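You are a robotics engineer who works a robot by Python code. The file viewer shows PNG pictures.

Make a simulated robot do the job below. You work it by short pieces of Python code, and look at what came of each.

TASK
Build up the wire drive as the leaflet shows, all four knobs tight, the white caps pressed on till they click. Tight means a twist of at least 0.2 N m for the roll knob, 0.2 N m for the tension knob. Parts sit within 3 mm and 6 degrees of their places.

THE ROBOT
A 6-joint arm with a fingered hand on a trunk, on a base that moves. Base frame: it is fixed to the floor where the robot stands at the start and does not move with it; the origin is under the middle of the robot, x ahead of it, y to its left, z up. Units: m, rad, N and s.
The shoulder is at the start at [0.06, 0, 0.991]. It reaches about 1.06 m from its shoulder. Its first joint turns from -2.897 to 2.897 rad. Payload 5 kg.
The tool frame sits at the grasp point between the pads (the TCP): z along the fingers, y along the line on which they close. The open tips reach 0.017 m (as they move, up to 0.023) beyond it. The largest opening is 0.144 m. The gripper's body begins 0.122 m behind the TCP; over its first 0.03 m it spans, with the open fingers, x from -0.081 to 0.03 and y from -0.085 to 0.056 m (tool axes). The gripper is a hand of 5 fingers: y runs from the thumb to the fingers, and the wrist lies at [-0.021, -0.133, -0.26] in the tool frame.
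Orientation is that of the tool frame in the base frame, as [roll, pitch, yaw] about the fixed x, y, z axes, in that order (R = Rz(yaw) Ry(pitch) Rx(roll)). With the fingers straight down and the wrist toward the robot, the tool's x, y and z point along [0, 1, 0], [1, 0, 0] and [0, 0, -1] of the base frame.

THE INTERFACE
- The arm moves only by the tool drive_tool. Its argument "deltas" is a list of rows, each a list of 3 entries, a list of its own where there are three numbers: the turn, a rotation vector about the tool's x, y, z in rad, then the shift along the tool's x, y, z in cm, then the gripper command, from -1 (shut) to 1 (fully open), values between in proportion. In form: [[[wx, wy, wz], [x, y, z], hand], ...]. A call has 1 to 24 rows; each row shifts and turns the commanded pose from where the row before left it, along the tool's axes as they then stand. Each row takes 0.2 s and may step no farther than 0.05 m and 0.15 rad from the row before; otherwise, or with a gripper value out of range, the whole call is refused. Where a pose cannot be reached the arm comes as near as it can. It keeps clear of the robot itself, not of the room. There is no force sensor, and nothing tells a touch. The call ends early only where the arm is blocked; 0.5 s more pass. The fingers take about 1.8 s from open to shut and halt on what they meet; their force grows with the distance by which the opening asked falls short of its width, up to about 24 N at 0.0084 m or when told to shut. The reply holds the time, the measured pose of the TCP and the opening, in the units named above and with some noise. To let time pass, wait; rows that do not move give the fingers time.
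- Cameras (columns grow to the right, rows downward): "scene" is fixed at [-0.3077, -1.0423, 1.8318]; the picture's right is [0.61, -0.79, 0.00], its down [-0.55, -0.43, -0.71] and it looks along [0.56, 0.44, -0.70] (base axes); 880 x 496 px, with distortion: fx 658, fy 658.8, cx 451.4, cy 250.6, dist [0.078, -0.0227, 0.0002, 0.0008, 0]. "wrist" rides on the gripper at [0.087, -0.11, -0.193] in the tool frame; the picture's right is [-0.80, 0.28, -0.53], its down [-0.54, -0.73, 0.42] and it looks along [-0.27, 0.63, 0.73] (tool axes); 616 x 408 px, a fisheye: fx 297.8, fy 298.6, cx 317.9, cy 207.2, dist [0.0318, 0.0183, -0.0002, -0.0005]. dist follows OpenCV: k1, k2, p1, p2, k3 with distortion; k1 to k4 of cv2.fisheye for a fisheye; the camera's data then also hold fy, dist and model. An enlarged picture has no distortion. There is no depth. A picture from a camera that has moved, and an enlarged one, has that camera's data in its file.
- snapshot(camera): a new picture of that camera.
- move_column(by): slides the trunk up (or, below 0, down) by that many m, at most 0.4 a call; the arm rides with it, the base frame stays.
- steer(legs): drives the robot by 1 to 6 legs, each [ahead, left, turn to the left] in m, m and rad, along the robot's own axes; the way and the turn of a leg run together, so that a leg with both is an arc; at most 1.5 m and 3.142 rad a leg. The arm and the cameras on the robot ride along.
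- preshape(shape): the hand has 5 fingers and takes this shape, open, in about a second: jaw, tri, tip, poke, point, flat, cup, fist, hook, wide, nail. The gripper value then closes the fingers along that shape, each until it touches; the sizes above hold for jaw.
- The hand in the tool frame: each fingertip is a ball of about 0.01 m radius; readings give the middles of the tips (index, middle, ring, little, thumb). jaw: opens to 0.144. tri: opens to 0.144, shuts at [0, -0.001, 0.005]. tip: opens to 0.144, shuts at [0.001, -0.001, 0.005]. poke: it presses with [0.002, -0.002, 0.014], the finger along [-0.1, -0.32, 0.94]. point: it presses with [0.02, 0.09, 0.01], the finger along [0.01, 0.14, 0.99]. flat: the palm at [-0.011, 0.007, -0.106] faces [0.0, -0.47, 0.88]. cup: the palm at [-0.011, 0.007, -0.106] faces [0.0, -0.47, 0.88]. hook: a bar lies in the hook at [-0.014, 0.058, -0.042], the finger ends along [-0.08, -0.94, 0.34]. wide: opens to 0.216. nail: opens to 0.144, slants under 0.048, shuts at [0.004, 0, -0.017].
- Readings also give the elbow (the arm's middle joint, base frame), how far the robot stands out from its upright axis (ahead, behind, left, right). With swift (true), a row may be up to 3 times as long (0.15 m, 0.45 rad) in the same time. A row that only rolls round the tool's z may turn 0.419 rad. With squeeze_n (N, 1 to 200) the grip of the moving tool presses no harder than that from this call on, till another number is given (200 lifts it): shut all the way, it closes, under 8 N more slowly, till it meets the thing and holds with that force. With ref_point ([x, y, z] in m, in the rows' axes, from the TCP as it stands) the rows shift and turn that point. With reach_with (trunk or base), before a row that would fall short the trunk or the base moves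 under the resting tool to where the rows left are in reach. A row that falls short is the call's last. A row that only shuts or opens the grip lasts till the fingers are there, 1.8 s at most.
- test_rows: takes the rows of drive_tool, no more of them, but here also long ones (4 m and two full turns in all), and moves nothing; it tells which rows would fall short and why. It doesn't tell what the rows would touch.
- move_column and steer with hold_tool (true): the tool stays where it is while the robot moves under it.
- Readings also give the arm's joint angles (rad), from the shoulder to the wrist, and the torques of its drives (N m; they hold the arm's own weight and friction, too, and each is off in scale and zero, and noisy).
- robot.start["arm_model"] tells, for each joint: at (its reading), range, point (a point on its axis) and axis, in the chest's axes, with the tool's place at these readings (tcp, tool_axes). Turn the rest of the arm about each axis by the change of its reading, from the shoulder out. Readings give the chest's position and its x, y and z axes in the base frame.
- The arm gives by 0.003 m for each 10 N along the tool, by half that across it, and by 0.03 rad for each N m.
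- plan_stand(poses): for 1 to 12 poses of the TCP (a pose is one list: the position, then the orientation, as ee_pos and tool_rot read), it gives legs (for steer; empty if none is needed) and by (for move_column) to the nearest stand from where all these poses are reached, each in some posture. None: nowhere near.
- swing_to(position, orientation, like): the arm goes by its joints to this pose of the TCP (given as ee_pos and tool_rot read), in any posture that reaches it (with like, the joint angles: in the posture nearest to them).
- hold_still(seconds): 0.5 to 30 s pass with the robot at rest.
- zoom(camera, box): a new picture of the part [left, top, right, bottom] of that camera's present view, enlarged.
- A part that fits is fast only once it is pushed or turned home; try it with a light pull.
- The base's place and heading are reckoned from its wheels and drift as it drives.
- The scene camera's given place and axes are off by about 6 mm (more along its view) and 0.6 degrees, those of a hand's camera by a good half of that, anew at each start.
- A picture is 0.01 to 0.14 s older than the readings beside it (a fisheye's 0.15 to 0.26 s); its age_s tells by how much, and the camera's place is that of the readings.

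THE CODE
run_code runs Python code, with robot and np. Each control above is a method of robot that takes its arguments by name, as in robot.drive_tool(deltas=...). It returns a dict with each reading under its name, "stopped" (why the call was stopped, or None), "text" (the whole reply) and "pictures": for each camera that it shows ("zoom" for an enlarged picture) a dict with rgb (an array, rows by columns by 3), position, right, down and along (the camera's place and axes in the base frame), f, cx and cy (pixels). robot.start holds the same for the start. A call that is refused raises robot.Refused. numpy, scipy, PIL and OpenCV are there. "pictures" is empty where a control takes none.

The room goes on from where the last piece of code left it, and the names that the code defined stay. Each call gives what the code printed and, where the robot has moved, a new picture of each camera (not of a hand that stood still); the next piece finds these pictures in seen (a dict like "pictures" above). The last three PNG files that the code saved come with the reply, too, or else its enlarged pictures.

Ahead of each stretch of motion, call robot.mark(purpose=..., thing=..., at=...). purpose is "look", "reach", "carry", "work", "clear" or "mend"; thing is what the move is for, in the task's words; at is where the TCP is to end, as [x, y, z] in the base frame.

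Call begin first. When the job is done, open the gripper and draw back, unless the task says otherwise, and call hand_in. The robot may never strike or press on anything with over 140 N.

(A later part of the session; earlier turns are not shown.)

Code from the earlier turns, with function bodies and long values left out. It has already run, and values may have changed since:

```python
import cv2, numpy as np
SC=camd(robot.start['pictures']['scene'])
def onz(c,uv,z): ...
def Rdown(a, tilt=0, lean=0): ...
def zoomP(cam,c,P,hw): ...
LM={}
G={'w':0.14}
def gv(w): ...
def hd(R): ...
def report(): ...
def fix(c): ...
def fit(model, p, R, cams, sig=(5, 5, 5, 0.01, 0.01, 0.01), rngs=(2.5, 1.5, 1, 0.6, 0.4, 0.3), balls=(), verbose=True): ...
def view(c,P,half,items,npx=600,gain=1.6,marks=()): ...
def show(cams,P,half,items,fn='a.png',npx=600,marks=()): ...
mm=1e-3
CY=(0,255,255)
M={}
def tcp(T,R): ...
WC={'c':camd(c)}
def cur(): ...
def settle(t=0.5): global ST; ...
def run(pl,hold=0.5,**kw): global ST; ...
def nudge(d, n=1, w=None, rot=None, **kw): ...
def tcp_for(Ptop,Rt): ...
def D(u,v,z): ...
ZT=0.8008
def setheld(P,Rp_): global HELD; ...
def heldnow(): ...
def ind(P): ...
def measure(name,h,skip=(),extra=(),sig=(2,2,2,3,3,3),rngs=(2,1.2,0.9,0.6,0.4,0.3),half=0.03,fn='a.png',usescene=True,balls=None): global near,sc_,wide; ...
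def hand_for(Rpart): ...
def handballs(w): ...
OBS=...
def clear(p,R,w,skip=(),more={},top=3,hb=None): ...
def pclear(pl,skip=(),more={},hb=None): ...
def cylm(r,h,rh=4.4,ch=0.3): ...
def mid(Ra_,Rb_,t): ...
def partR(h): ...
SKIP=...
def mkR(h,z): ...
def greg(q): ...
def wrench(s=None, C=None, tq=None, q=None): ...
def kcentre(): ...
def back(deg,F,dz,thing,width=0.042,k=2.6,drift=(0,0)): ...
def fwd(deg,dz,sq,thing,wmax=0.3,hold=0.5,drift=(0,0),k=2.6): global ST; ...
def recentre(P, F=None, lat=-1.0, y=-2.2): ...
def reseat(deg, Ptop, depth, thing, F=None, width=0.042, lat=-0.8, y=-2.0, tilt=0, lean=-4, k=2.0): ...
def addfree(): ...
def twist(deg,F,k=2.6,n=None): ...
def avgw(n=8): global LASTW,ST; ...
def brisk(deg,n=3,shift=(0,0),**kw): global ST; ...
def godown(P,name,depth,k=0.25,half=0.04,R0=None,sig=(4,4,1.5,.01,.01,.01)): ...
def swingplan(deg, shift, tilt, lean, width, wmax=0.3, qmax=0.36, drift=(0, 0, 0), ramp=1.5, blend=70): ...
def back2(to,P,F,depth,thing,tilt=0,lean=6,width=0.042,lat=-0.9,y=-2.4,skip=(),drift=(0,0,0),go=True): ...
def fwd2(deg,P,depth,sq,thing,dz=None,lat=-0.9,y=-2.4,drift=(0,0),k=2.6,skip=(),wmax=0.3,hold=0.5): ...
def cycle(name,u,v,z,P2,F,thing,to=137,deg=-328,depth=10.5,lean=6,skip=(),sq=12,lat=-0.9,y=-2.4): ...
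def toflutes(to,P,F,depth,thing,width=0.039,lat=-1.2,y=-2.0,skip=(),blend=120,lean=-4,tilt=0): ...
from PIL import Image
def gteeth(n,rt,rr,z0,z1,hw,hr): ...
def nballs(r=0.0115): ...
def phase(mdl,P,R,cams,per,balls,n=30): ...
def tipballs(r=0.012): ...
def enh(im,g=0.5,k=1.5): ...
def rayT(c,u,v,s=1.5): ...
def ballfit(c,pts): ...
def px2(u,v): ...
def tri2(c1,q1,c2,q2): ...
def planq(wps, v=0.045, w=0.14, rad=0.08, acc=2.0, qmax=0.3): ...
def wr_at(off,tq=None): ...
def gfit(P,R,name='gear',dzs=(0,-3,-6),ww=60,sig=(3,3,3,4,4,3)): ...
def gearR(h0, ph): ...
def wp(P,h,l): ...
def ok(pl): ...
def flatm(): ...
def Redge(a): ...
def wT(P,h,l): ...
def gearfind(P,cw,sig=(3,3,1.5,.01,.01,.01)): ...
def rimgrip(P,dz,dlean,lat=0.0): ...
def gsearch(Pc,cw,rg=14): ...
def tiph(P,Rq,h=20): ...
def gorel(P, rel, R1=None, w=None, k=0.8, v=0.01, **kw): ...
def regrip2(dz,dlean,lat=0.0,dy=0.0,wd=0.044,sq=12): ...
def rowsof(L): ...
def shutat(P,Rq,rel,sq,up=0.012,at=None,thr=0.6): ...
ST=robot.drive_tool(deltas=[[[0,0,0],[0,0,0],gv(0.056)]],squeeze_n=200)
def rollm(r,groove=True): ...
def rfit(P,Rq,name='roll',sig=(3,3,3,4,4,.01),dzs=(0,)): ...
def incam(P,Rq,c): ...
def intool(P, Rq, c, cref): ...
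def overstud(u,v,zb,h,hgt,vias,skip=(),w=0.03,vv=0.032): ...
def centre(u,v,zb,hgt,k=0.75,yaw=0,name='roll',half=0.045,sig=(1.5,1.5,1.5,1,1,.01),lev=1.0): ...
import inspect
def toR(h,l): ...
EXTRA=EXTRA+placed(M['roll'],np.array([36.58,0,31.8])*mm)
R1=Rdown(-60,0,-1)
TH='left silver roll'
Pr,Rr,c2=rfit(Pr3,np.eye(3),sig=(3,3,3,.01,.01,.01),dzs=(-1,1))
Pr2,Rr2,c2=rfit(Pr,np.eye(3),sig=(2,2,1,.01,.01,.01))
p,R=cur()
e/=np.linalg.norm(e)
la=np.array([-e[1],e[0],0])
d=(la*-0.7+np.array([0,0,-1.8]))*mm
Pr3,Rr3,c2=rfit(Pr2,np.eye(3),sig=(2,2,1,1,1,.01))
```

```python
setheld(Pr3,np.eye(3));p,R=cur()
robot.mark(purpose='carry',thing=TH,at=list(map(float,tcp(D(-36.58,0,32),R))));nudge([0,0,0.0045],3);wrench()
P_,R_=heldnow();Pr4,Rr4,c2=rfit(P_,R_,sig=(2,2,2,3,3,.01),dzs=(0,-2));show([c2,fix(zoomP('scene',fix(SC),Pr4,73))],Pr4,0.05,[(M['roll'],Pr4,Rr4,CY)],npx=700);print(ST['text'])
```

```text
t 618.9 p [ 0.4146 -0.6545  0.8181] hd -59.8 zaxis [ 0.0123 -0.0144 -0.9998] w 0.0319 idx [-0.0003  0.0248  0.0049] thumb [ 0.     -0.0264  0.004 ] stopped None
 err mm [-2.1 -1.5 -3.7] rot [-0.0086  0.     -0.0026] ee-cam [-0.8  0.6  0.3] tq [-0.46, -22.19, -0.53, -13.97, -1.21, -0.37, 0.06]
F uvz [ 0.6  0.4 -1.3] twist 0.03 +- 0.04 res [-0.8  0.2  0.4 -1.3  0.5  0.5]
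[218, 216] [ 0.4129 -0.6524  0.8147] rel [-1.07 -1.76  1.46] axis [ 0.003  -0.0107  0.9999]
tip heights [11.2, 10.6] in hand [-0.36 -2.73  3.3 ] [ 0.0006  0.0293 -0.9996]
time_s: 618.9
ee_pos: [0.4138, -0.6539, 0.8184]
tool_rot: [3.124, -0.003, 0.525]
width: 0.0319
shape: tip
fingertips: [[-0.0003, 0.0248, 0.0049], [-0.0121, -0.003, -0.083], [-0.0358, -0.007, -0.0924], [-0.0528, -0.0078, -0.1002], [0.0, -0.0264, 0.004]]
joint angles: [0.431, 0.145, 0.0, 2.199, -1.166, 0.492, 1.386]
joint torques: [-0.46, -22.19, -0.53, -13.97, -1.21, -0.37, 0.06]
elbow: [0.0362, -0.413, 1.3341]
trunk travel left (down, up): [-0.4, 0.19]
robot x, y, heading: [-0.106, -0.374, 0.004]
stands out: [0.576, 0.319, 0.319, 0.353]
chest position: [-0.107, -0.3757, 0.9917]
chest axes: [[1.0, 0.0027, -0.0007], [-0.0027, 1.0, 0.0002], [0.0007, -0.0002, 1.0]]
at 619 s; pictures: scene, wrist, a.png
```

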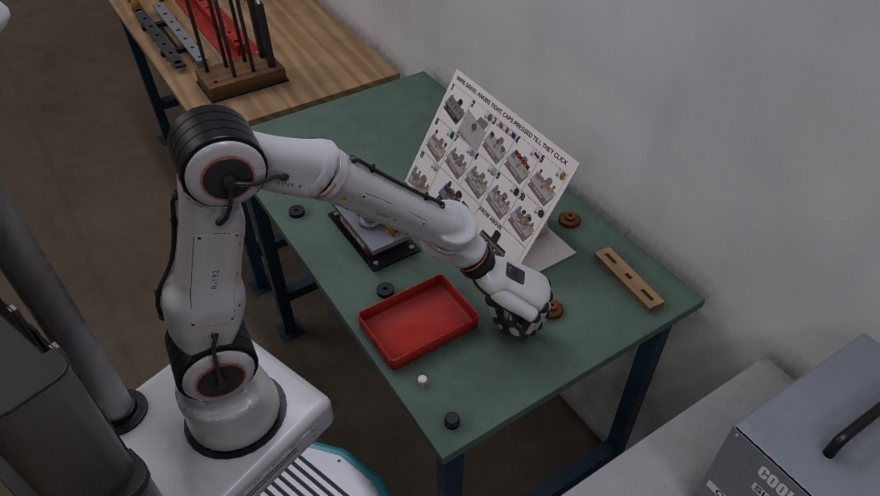

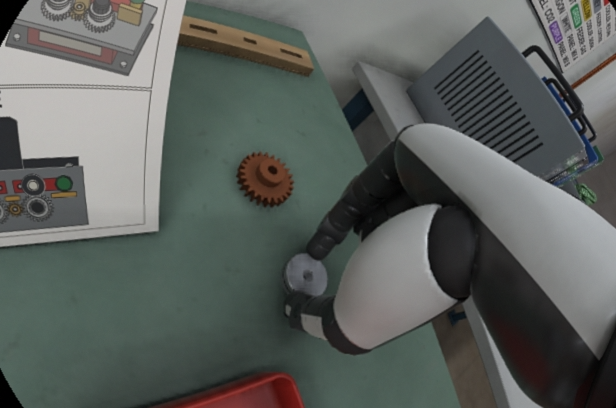

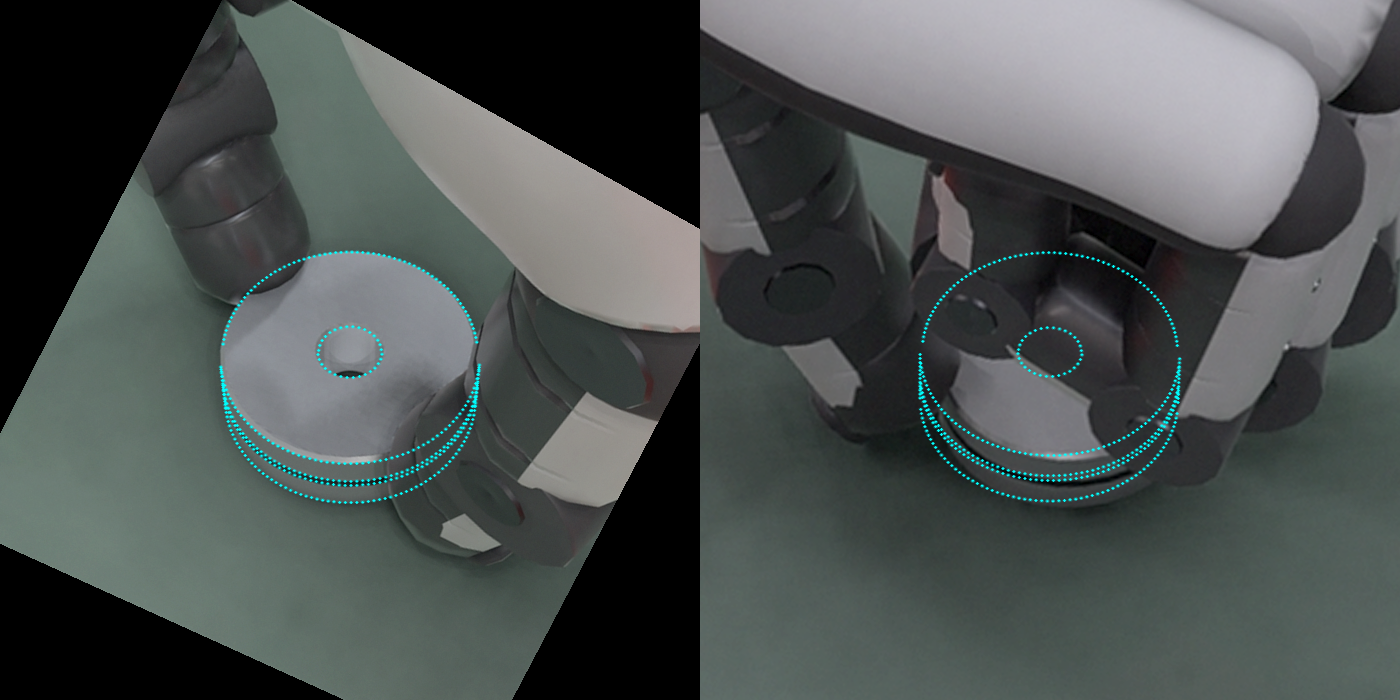

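```python
setheld(Pr4,Rr4);nudge([0,0,0.010],3);wrench()
P_,R_=heldnow();Pr5,Rr5,c2=rfit(P_,R_,sig=(2,2,2,3,3,.01),dzs=(0,-2,-9));print(ST['width'],ST['fingertips'])
settle(1.0);report();Pr6,Rr6,c3=rfit(Pr5,Rr5,sig=(2,2,2,3,3,.01))
show([c3,fix(zoomP('scene',fix(SC),Pr6,73))],Pr6,0.05,[(M['roll'],Pr6,Rr6,CY)],npx=700)
```

```text
t 620.4 p [ 0.4163 -0.6536  0.828 ] hd -59.8 zaxis [ 0.0129 -0.0149 -0.9998] w 0.0319 idx [-0.0003  0.0248  0.0049] thumb [ 0.     -0.0264  0.004 ] stopped None
 err mm [ 1.8  0.9 -0. ] rot [-0.0005 -0.0006  0.0004] ee-cam [-1.9 -0.2  0.4] tq [0.0, -21.94, -0.53, -14.51, -1.24, -0.57, 0.02]
F uvz [-0.2 -0.4 -0.6] twist -0.00 +- 0.04 res [ 0.1 -0.1  0.1  0.  -0.1  0. ]
[224, 223, 114] [ 0.4147 -0.6514  0.8249] rel [-1.01 -1.86  1.65] axis [ 0.0031 -0.013   0.9999]
tip heights [11.1, 10.4] in hand [-0.31 -2.83  3.11] [-0.0002  0.0321 -0.9995]
0.0319 [[-0.0003, 0.0248, 0.0049], [-0.0121, -0.003, -0.083], [-0.0358, -0.007, -0.0924], [-0.0528, -0.0078, -0.1002], [0.0, -0.0264, 0.004]]
t 621.4 p [ 0.4163 -0.6537  0.828 ] hd -59.8 zaxis [ 0.0129 -0.015  -0.9998] w 0.031 idx [-0.0003  0.0248  0.0049] thumb [ 0.0013 -0.0257  0.0046] stopped None
[218] [ 0.4151 -0.6514  0.8248] rel [-0.65 -1.71  1.7 ] axis [ 0.002  -0.0186  0.9998]
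tip heights [11.2, 9.6] in hand [ 0.06 -2.67  3.06] [-0.004   0.0365 -0.9993]
at 621 s; pictures: scene, wrist, a.png
```

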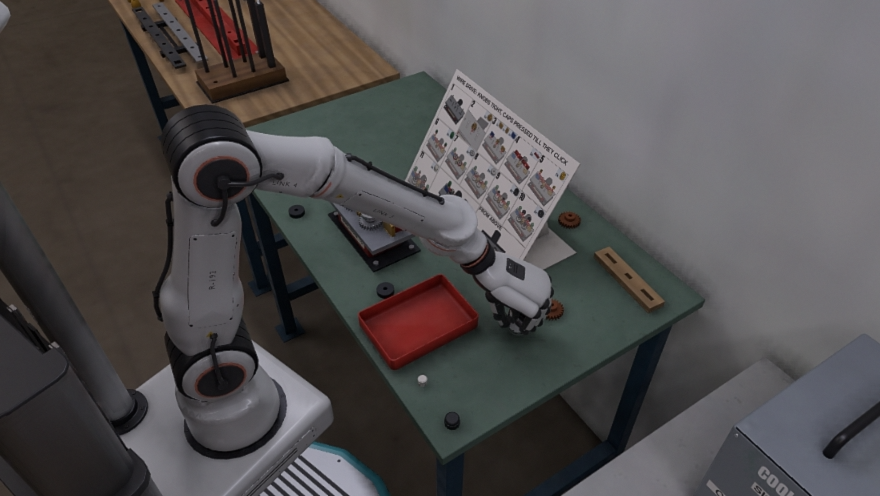

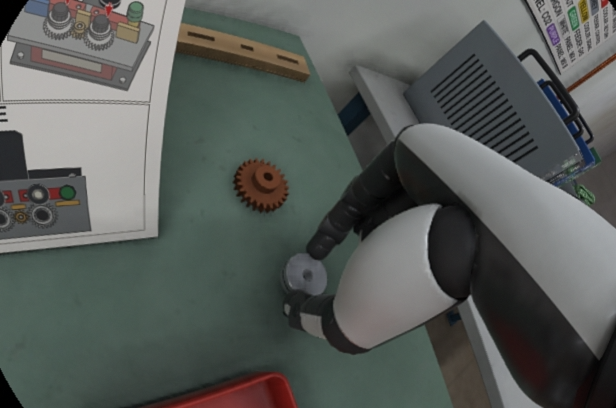

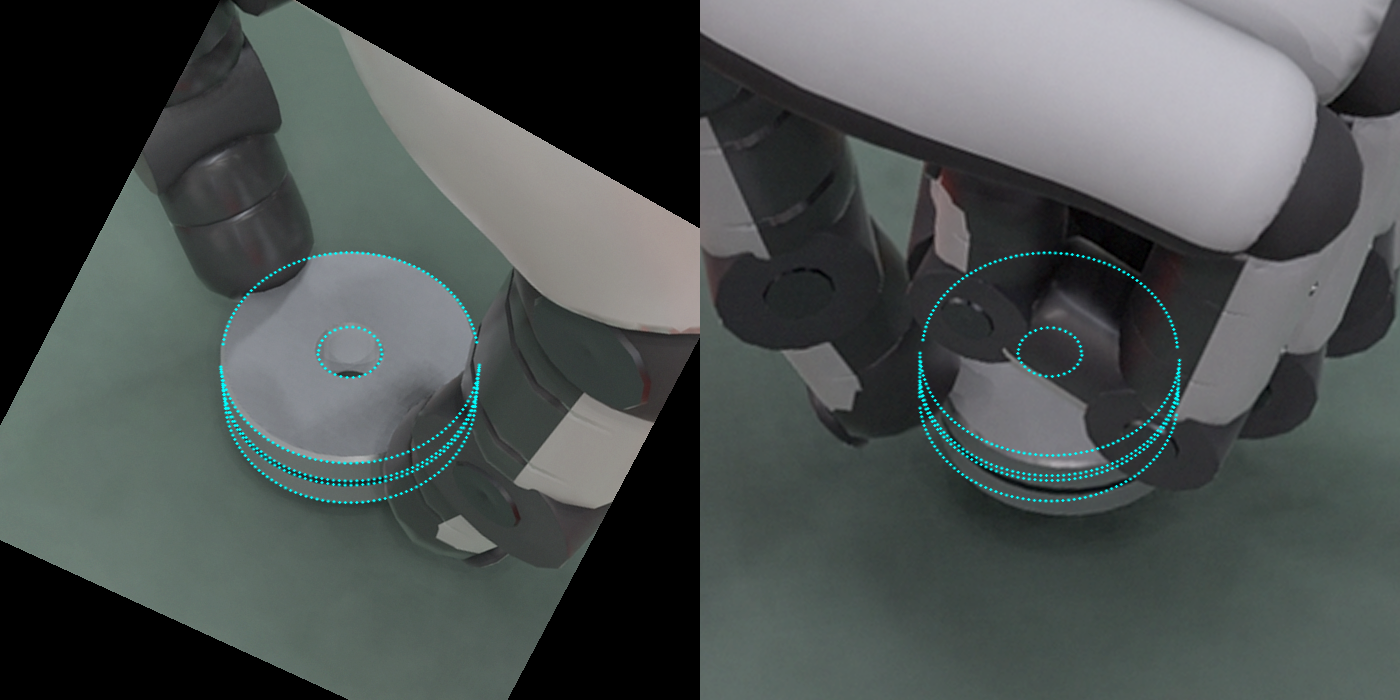

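```python
setheld(Pr6,mid(Rr6,np.eye(3),0.4))
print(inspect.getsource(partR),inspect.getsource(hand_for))
P_,R_=heldnow();b=ind(P_);print(b, hd(R_),hd(cur()[1]))
for h in (-47,-44,-42,-40):
    Rt=hand_for(partR(h));pt=tcp_for(D(-36.58,0,31.8),Rt);print(h,hd(Rt),Rt[:,2],clear(pt,Rt,0.031,skip=['rL','hubL'],hb=handballs),clear(pt,Rt,0.042,skip=['rL','hubL'],hb=handballs))
pl=overstud(-36.58,0,44,-43,12,[(b[0],b[1],b[2]-12+25,0.0),(350,95,15,0.1),(215,60,75,0.4),(110,15,98,0.7),(10,0,85,0.95)],skip=['roll2'],w=0.031,vv=0.03);ok(pl)
```

```text
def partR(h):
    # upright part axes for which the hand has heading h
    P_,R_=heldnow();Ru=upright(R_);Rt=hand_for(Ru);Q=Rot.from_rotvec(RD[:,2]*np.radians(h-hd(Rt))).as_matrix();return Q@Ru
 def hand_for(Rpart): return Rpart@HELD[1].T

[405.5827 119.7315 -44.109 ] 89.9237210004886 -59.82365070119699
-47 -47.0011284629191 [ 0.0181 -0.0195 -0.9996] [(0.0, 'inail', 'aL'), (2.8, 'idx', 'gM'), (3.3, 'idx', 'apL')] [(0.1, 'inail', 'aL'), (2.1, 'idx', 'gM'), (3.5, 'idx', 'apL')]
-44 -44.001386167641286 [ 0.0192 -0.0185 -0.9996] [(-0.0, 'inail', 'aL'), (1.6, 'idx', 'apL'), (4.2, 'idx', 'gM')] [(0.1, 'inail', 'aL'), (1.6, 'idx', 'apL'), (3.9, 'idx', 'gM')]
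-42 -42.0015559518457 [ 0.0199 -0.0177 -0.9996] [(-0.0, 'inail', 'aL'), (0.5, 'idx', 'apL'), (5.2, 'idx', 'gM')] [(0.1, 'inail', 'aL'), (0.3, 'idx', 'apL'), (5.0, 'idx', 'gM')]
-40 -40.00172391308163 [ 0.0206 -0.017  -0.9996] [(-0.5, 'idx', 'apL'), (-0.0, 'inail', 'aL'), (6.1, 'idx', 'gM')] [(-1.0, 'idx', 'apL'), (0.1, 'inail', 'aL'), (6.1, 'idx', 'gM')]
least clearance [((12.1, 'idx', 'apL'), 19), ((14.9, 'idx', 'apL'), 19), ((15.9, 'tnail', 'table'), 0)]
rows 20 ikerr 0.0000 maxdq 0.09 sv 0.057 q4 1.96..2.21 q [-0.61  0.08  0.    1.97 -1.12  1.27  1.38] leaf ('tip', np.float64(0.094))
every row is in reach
at 621 s; pictures: scene, wrist
```

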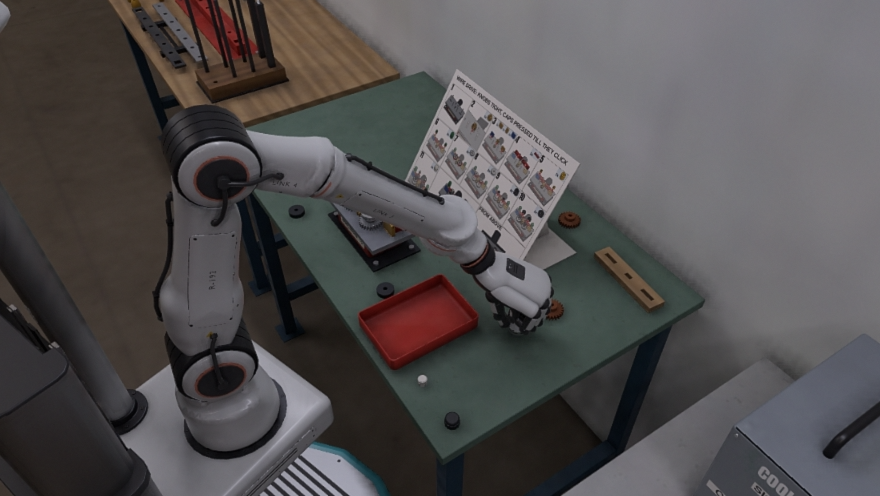

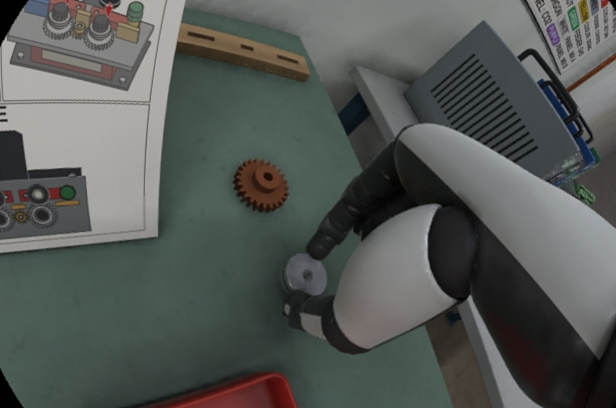

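```python
OBS.pop('roll2',None)
pl=overstud(-36.58,0,44,-47,12,[(b[0],b[1],b[2]-12+25,0.0),(350,95,15,0.1),(215,60,75,0.4),(110,15,98,0.7),(10,0,85,0.95)],w=0.031,vv=0.03)
if ok(pl):
    robot.mark(purpose='carry',thing=TH,at=list(map(float,pl['P'][-1]-[0,0,0.024])));run(pl);wrench()
    P_,R_=measure('roll',0.012,skip=SKIP,extra=EXTRA,sig=(2,2,2,2,2,.01),half=0.045)
```

```text
least clearance [((13.4, 'idx', 'apL'), 19), ((15.9, 'tnail', 'table'), 0), ((16.0, 'idx', 'apL'), 19)]
rows 20 ikerr 0.0000 maxdq 0.09 sv 0.057 q4 1.93..2.21 q [-0.62  0.1   0.    1.94 -1.13  1.33  1.41] leaf ('tip', np.float64(0.095))
every row is in reach
t 627.1 p [ 0.4404 -0.197   0.9322] hd -47.0 zaxis [ 0.0141 -0.023  -0.9996] w 0.0 idx [0.0023 0.0076 0.0068] thumb [ 0.0002 -0.008   0.0043] stopped None
 err mm [ 1.5 -0.4  0.9] rot [-0.0035  0.0039 -0.0008] ee-cam [-1.5 -0.8 -0.6] tq [0.19, -20.8, -0.34, -14.81, -2.32, -0.31, 0.0]
F uvz [-0.1 -0.3  0.5] twist 0.01 +- 0.04 res [ 0.6  0.9 -1.1  0.5  0.1 -0.3]
reg shift mm [ 1.48 -0.55 -3.68] deg [-0.36 -0.19 -0.14] scores [1523, 1519, 1513, 1512, 900]
fit [ 0.439  -0.1959  0.9264] d mm [-1.18 -0.29  0.93] deg [-0.45 -0.64  0.  ] inl [0.14, 0.18]
top [-34.71  -0.46  56.17] bottom [-34.55  -0.27  44.17] rel [-2.8  0.5  2.6] axis [-0.013 -0.016  1.   ] yaw 120.8
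at 627 s; pictures: scene, wrist, a.png
```

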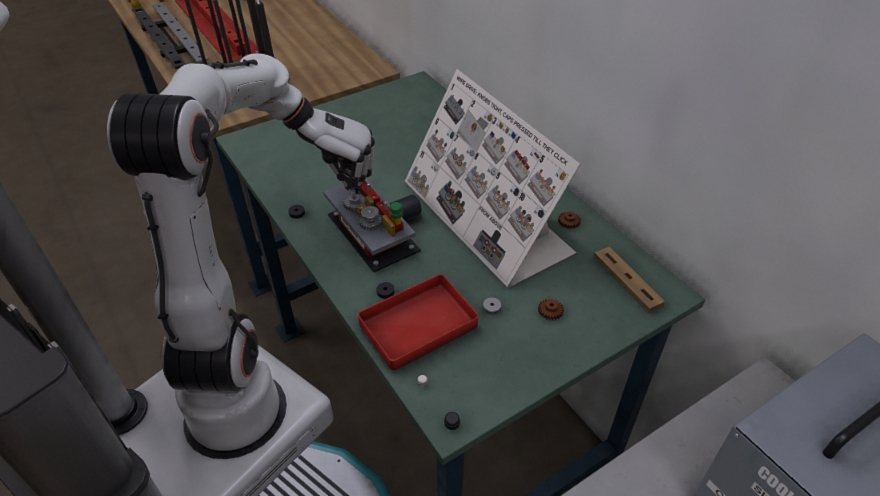

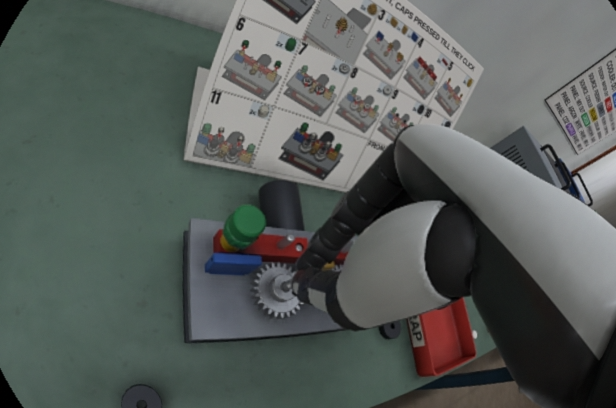

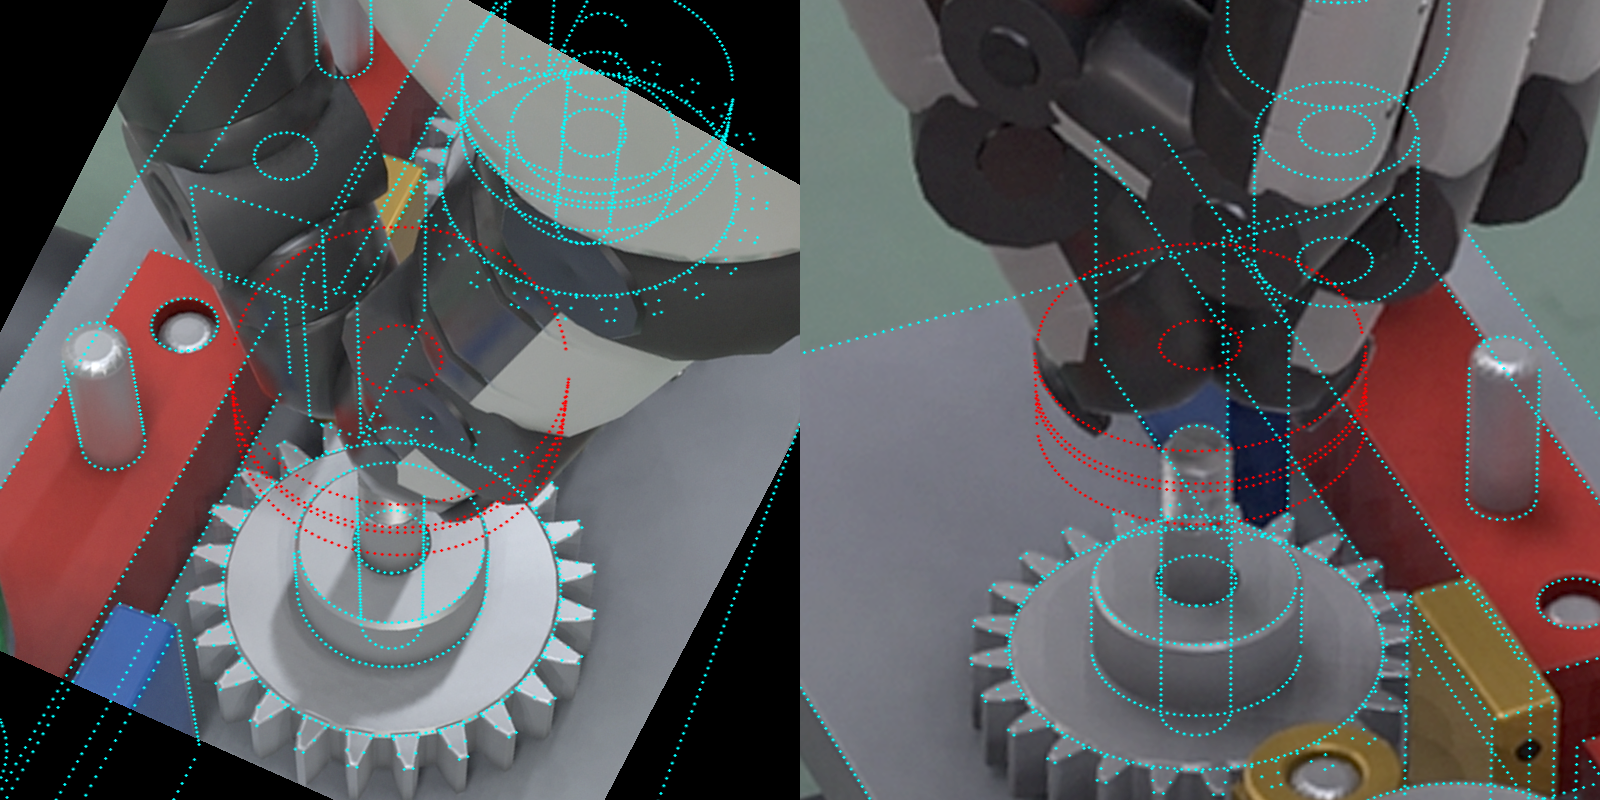

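```python
P0=onz(fix(SC),(492,304),ZT+0.012) if 'onz' in globals() else None
print(P0);P0=np.array(P0).ravel()[:3]
c=fix(zoomP('scene',fix(SC),P0,90))
P2,R2=fit(M['roll'],np.r_[P0[:2],ZT+0.012],np.eye(3),[c],sig=(6,6,.01,.01,.01,.01),rngs=(6,4,2,1,0.6,0.4))
print(P2,ind(P2));print(OBS['tray'],OBS['brown2'],M.keys())
Pb=np.array(LM['brown2']);cb=fix(zoomP('scene',fix(SC),Pb,60))
Pb2,_=fit(cylm(12,10,4.5),np.r_[Pb[:2],ZT+0.020],np.eye(3),[cb],sig=(3,3,.01,.01,.01,.01),rngs=(3,2,1,0.6,0.4));print(Pb2,ind(Pb2))
Image.fromarray(np.hstack([view(c,P2,0.08,[(M['roll'],P2,R2,CY)],700),view(cb,Pb2,0.04,[(cylm(12,10,4.5),Pb2,np.eye(3),CY)],700)])).save('a.png')
for h in (-50,-60,-70,-80,-90,-100,-110):
    Rt=Rdown(h,0,-1);pt=tcp(P2,Rt);print(h,clear(pt,Rt,0.046,skip=['table'],hb=handballs))
```

```text
[ 0.4333 -0.5788  0.8128]
fit [ 0.4336 -0.5787  0.8128] d mm [ 0.32  0.18 -0.  ] deg [-0.  0. -0.] inl [0.5]
[ 0.4336 -0.5787  0.8128] [330.7562 114.6259 -56.3274]
('b', array([283.25  , -32.5   , -54.0686]), array([ 70.25, 100.  ,  15.25])) ('c', np.float64(403.66762780432776), np.float64(209.8297223259648), 26, np.float64(-69.31858122734936), np.float64(-49.318581227349355)) dict_keys(['pinion', 'green', 'pinionT', 'g1', 'g2', 'g3', 'g3b', 'g2b', 'g1b', 'arm', 'sleeve', 'gearH', 'gear', 'gearF', 'roll', 'press'])
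fit [ 0.5013 -0.6777  0.8208] d mm [ 0.09  0.09 -0.  ] deg [ 0. -0.  0.] inl [0.49]
[ 0.5013 -0.6777  0.8208] [403.5556 209.8841 -47.9494]
-50 [(1.2, 'thumb', 'tray'), (42.9, 'idx', 'leaf'), (45.7, 'idx', 'brown2')]
-60 [(5.2, 'thumb', 'tray'), (45.2, 'idx', 'brown2'), (48.6, 'idx', 'leaf')]
-70 [(10.2, 'thumb', 'tray'), (46.6, 'idx', 'brown2'), (54.2, 'idx', 'leaf')]
-80 [(16.0, 'thumb', 'tray'), (49.6, 'idx', 'brown2'), (59.6, 'idx', 'leaf')]
-90 [(22.5, 'thumb', 'tray'), (54.1, 'idx', 'brown2'), (60.1, 'thumb', 'leaf')]
-100 [(29.4, 'ring', 'tray'), (54.5, 'thumb', 'leaf'), (59.8, 'idx', 'brown2')]
-110 [(26.5, 'ring', 'tray'), (48.8, 'thumb', 'leaf'), (66.0, 'idx', 'brown2')]
at 627 s; pictures: a.png
```

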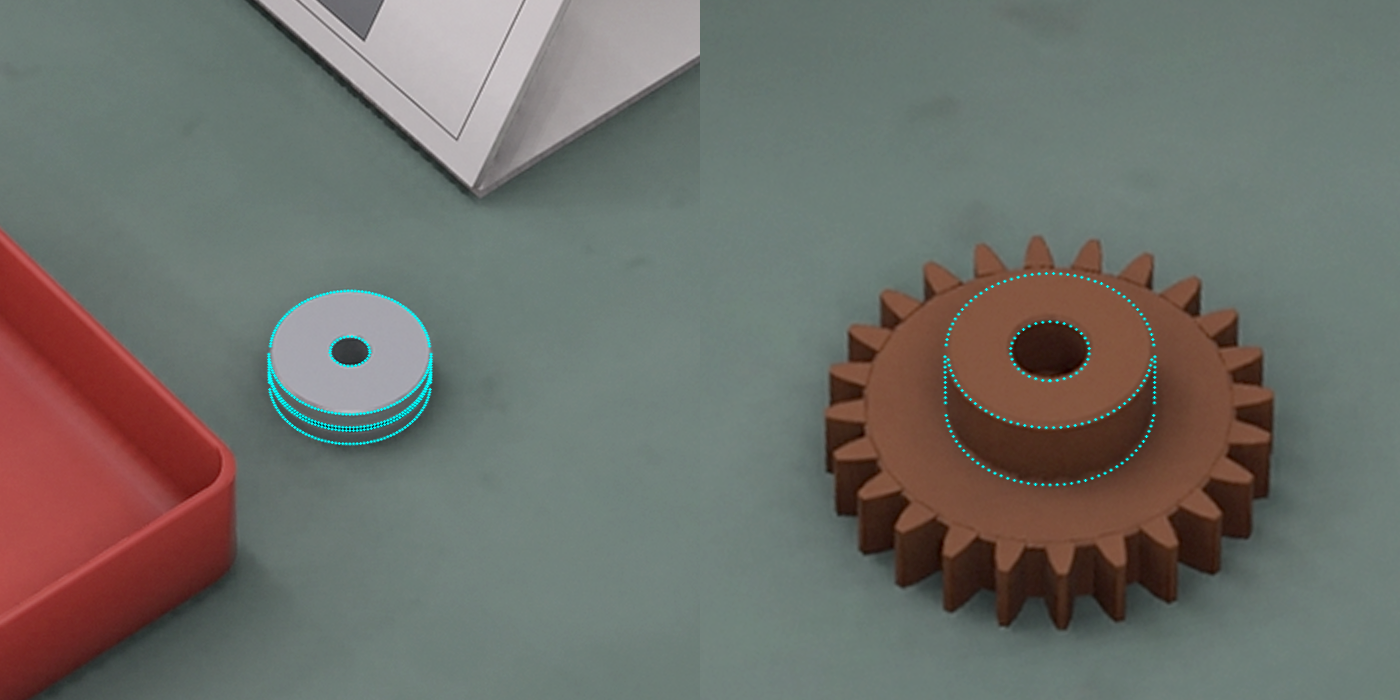

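```python
p,R=cur();R1=Rdown(-72,0,-1)
wps=[(tcp(D(-20,0,92),R),R,0.012),(tcp(D(100,15,112),mid(R,R1,.3)),mid(R,R1,.3),0.03),(tcp(D(220,70,80),mid(R,R1,.65)),mid(R,R1,.65),0.046),(tcp(P2+[0,0,0.055],R1),R1,None),(tcp(P2+[0,0,0.017],R1),R1,None)]
pl=planq(wps,v=0.04,rad=0.03);pclear(pl,hb=lambda w_:handballs(w_))
if ok(pl):
    robot.mark(purpose='mend',thing=TH,at=list(map(float,tcp(P2,R1))));run(pl,squeeze_n=200)
    Pr,Rr,c2=rfit(P2,np.eye(3),sig=(4,4,4,.01,.01,.01),dzs=(-2,0,2));show([c2,fix(zoomP('scene',fix(SC),Pr,73))],Pr,0.05,[(M['roll'],Pr,Rr,CY)],npx=700)
```

```text
least clearance [((10.6, 'thumb', 'rL'), 0), ((14.5, 'thumb', 'rL'), 0), ((15.4, 'thumb', 'tray'), 13)]
rows 14 ikerr 0.0000 maxdq 0.09 sv 0.092 q4 1.92..2.14 q [ 0.2   0.15  0.    2.14 -1.16  0.85  1.52] leaf ('tip', np.float64(0.048))
every row is in reach
t 631.4 p [ 0.4333 -0.5756  0.8338] hd -71.7 zaxis [ 0.0075 -0.0089 -0.9999] w 0.0473 idx [0.0005 0.0333 0.0064] thumb [-0.0007 -0.0357  0.0037] stopped None
 err mm [ 0.   4.1 -0.8] rot [ 0.0077 -0.002   0.0061] ee-cam [-1.1 -0.7  1.5] tq [-0.08, -21.17, -0.44, -13.37, -1.67, -0.09, -0.09]
[305, 139, 139] [ 0.4336 -0.5758  0.8131] rel [ -0.43   1.17 -15.96] axis [-0. -0.  1.]
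tip heights [26.7, 28.7] in hand [ 0.2  -0.   20.77] [ 0.0043  0.0108 -0.9999]
at 631 s; pictures: scene, wrist, a.png
```

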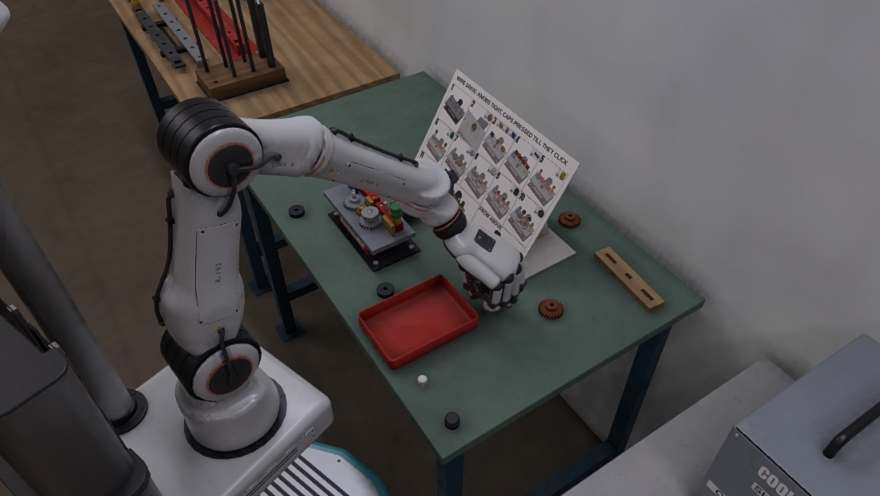

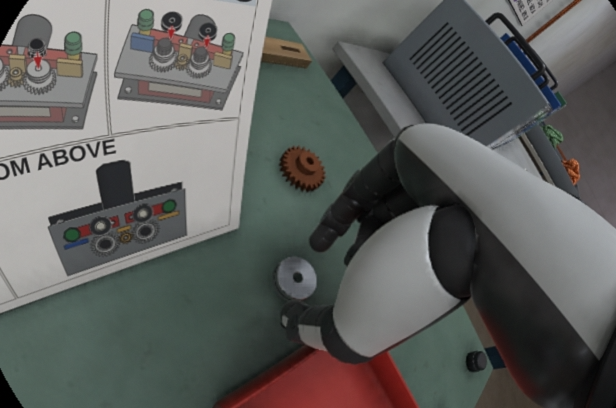

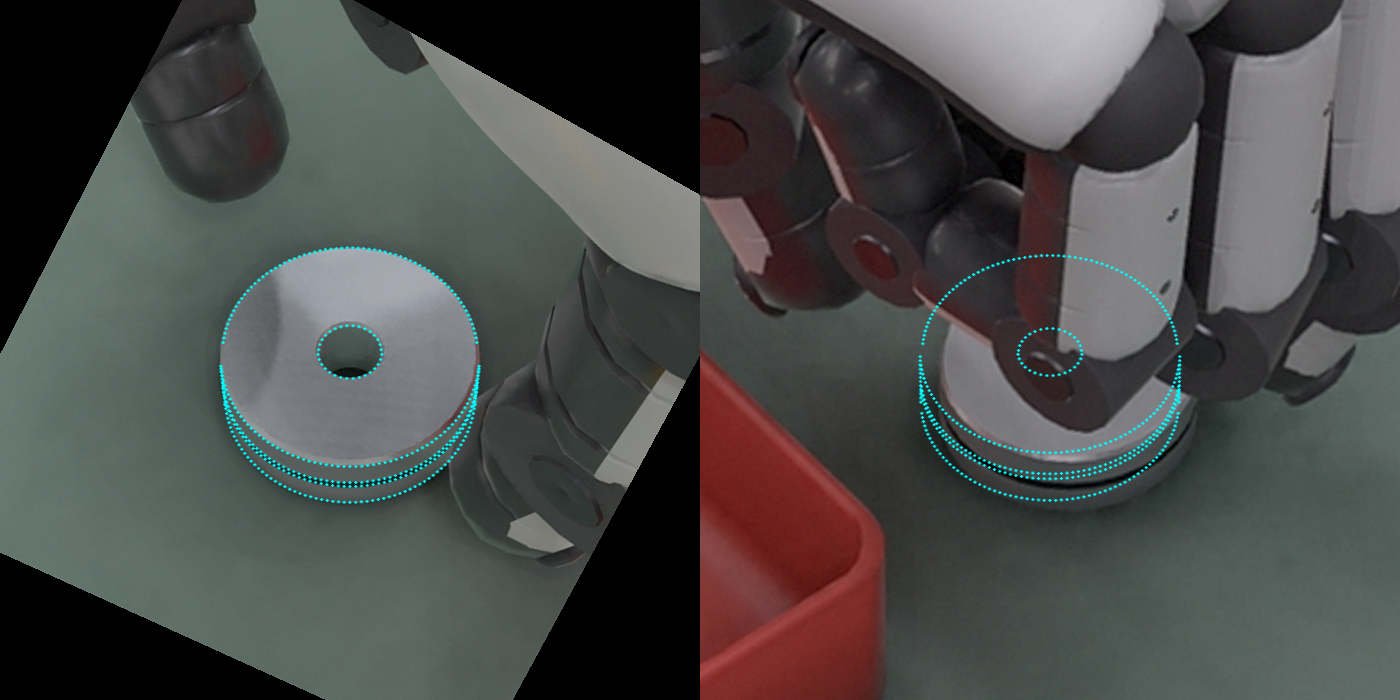

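```python
import os,glob
fs=sorted(glob.glob('/workdir/runs/start0/*'),key=os.path.getmtime);print(len(fs),[os.path.basename(f) for f in fs[-45:]])
cw=fix(zoomP('wrist',fix(WC['c']),Pr-[0,0,0.005],36))
cs=fix(zoomP('scene',fix(SC),D(36.58,0,28),50))
Image.fromarray(np.hstack([view(cw,Pr-[0,0,0.005],0.026,[],800),view(c3,Pr6-[0,0,0.005],0.026,[],800)])).save('a.png')
Image.fromarray(np.hstack([view(c,P2-[0,0,0.005],0.026,[],800),view(cs,D(36.58,0,27),0.026,[],800)])).save('b.png')
```

```text
13 ['now.json', 'printed.txt', 'leaf.png', 'table.png', 'top.png', 'parts.png', 'c.png', 'w.png', 'z.png', 's.png', 'b.png', 'a.png', 'pics']
at 631 s; pictures: a.png, b.png
```

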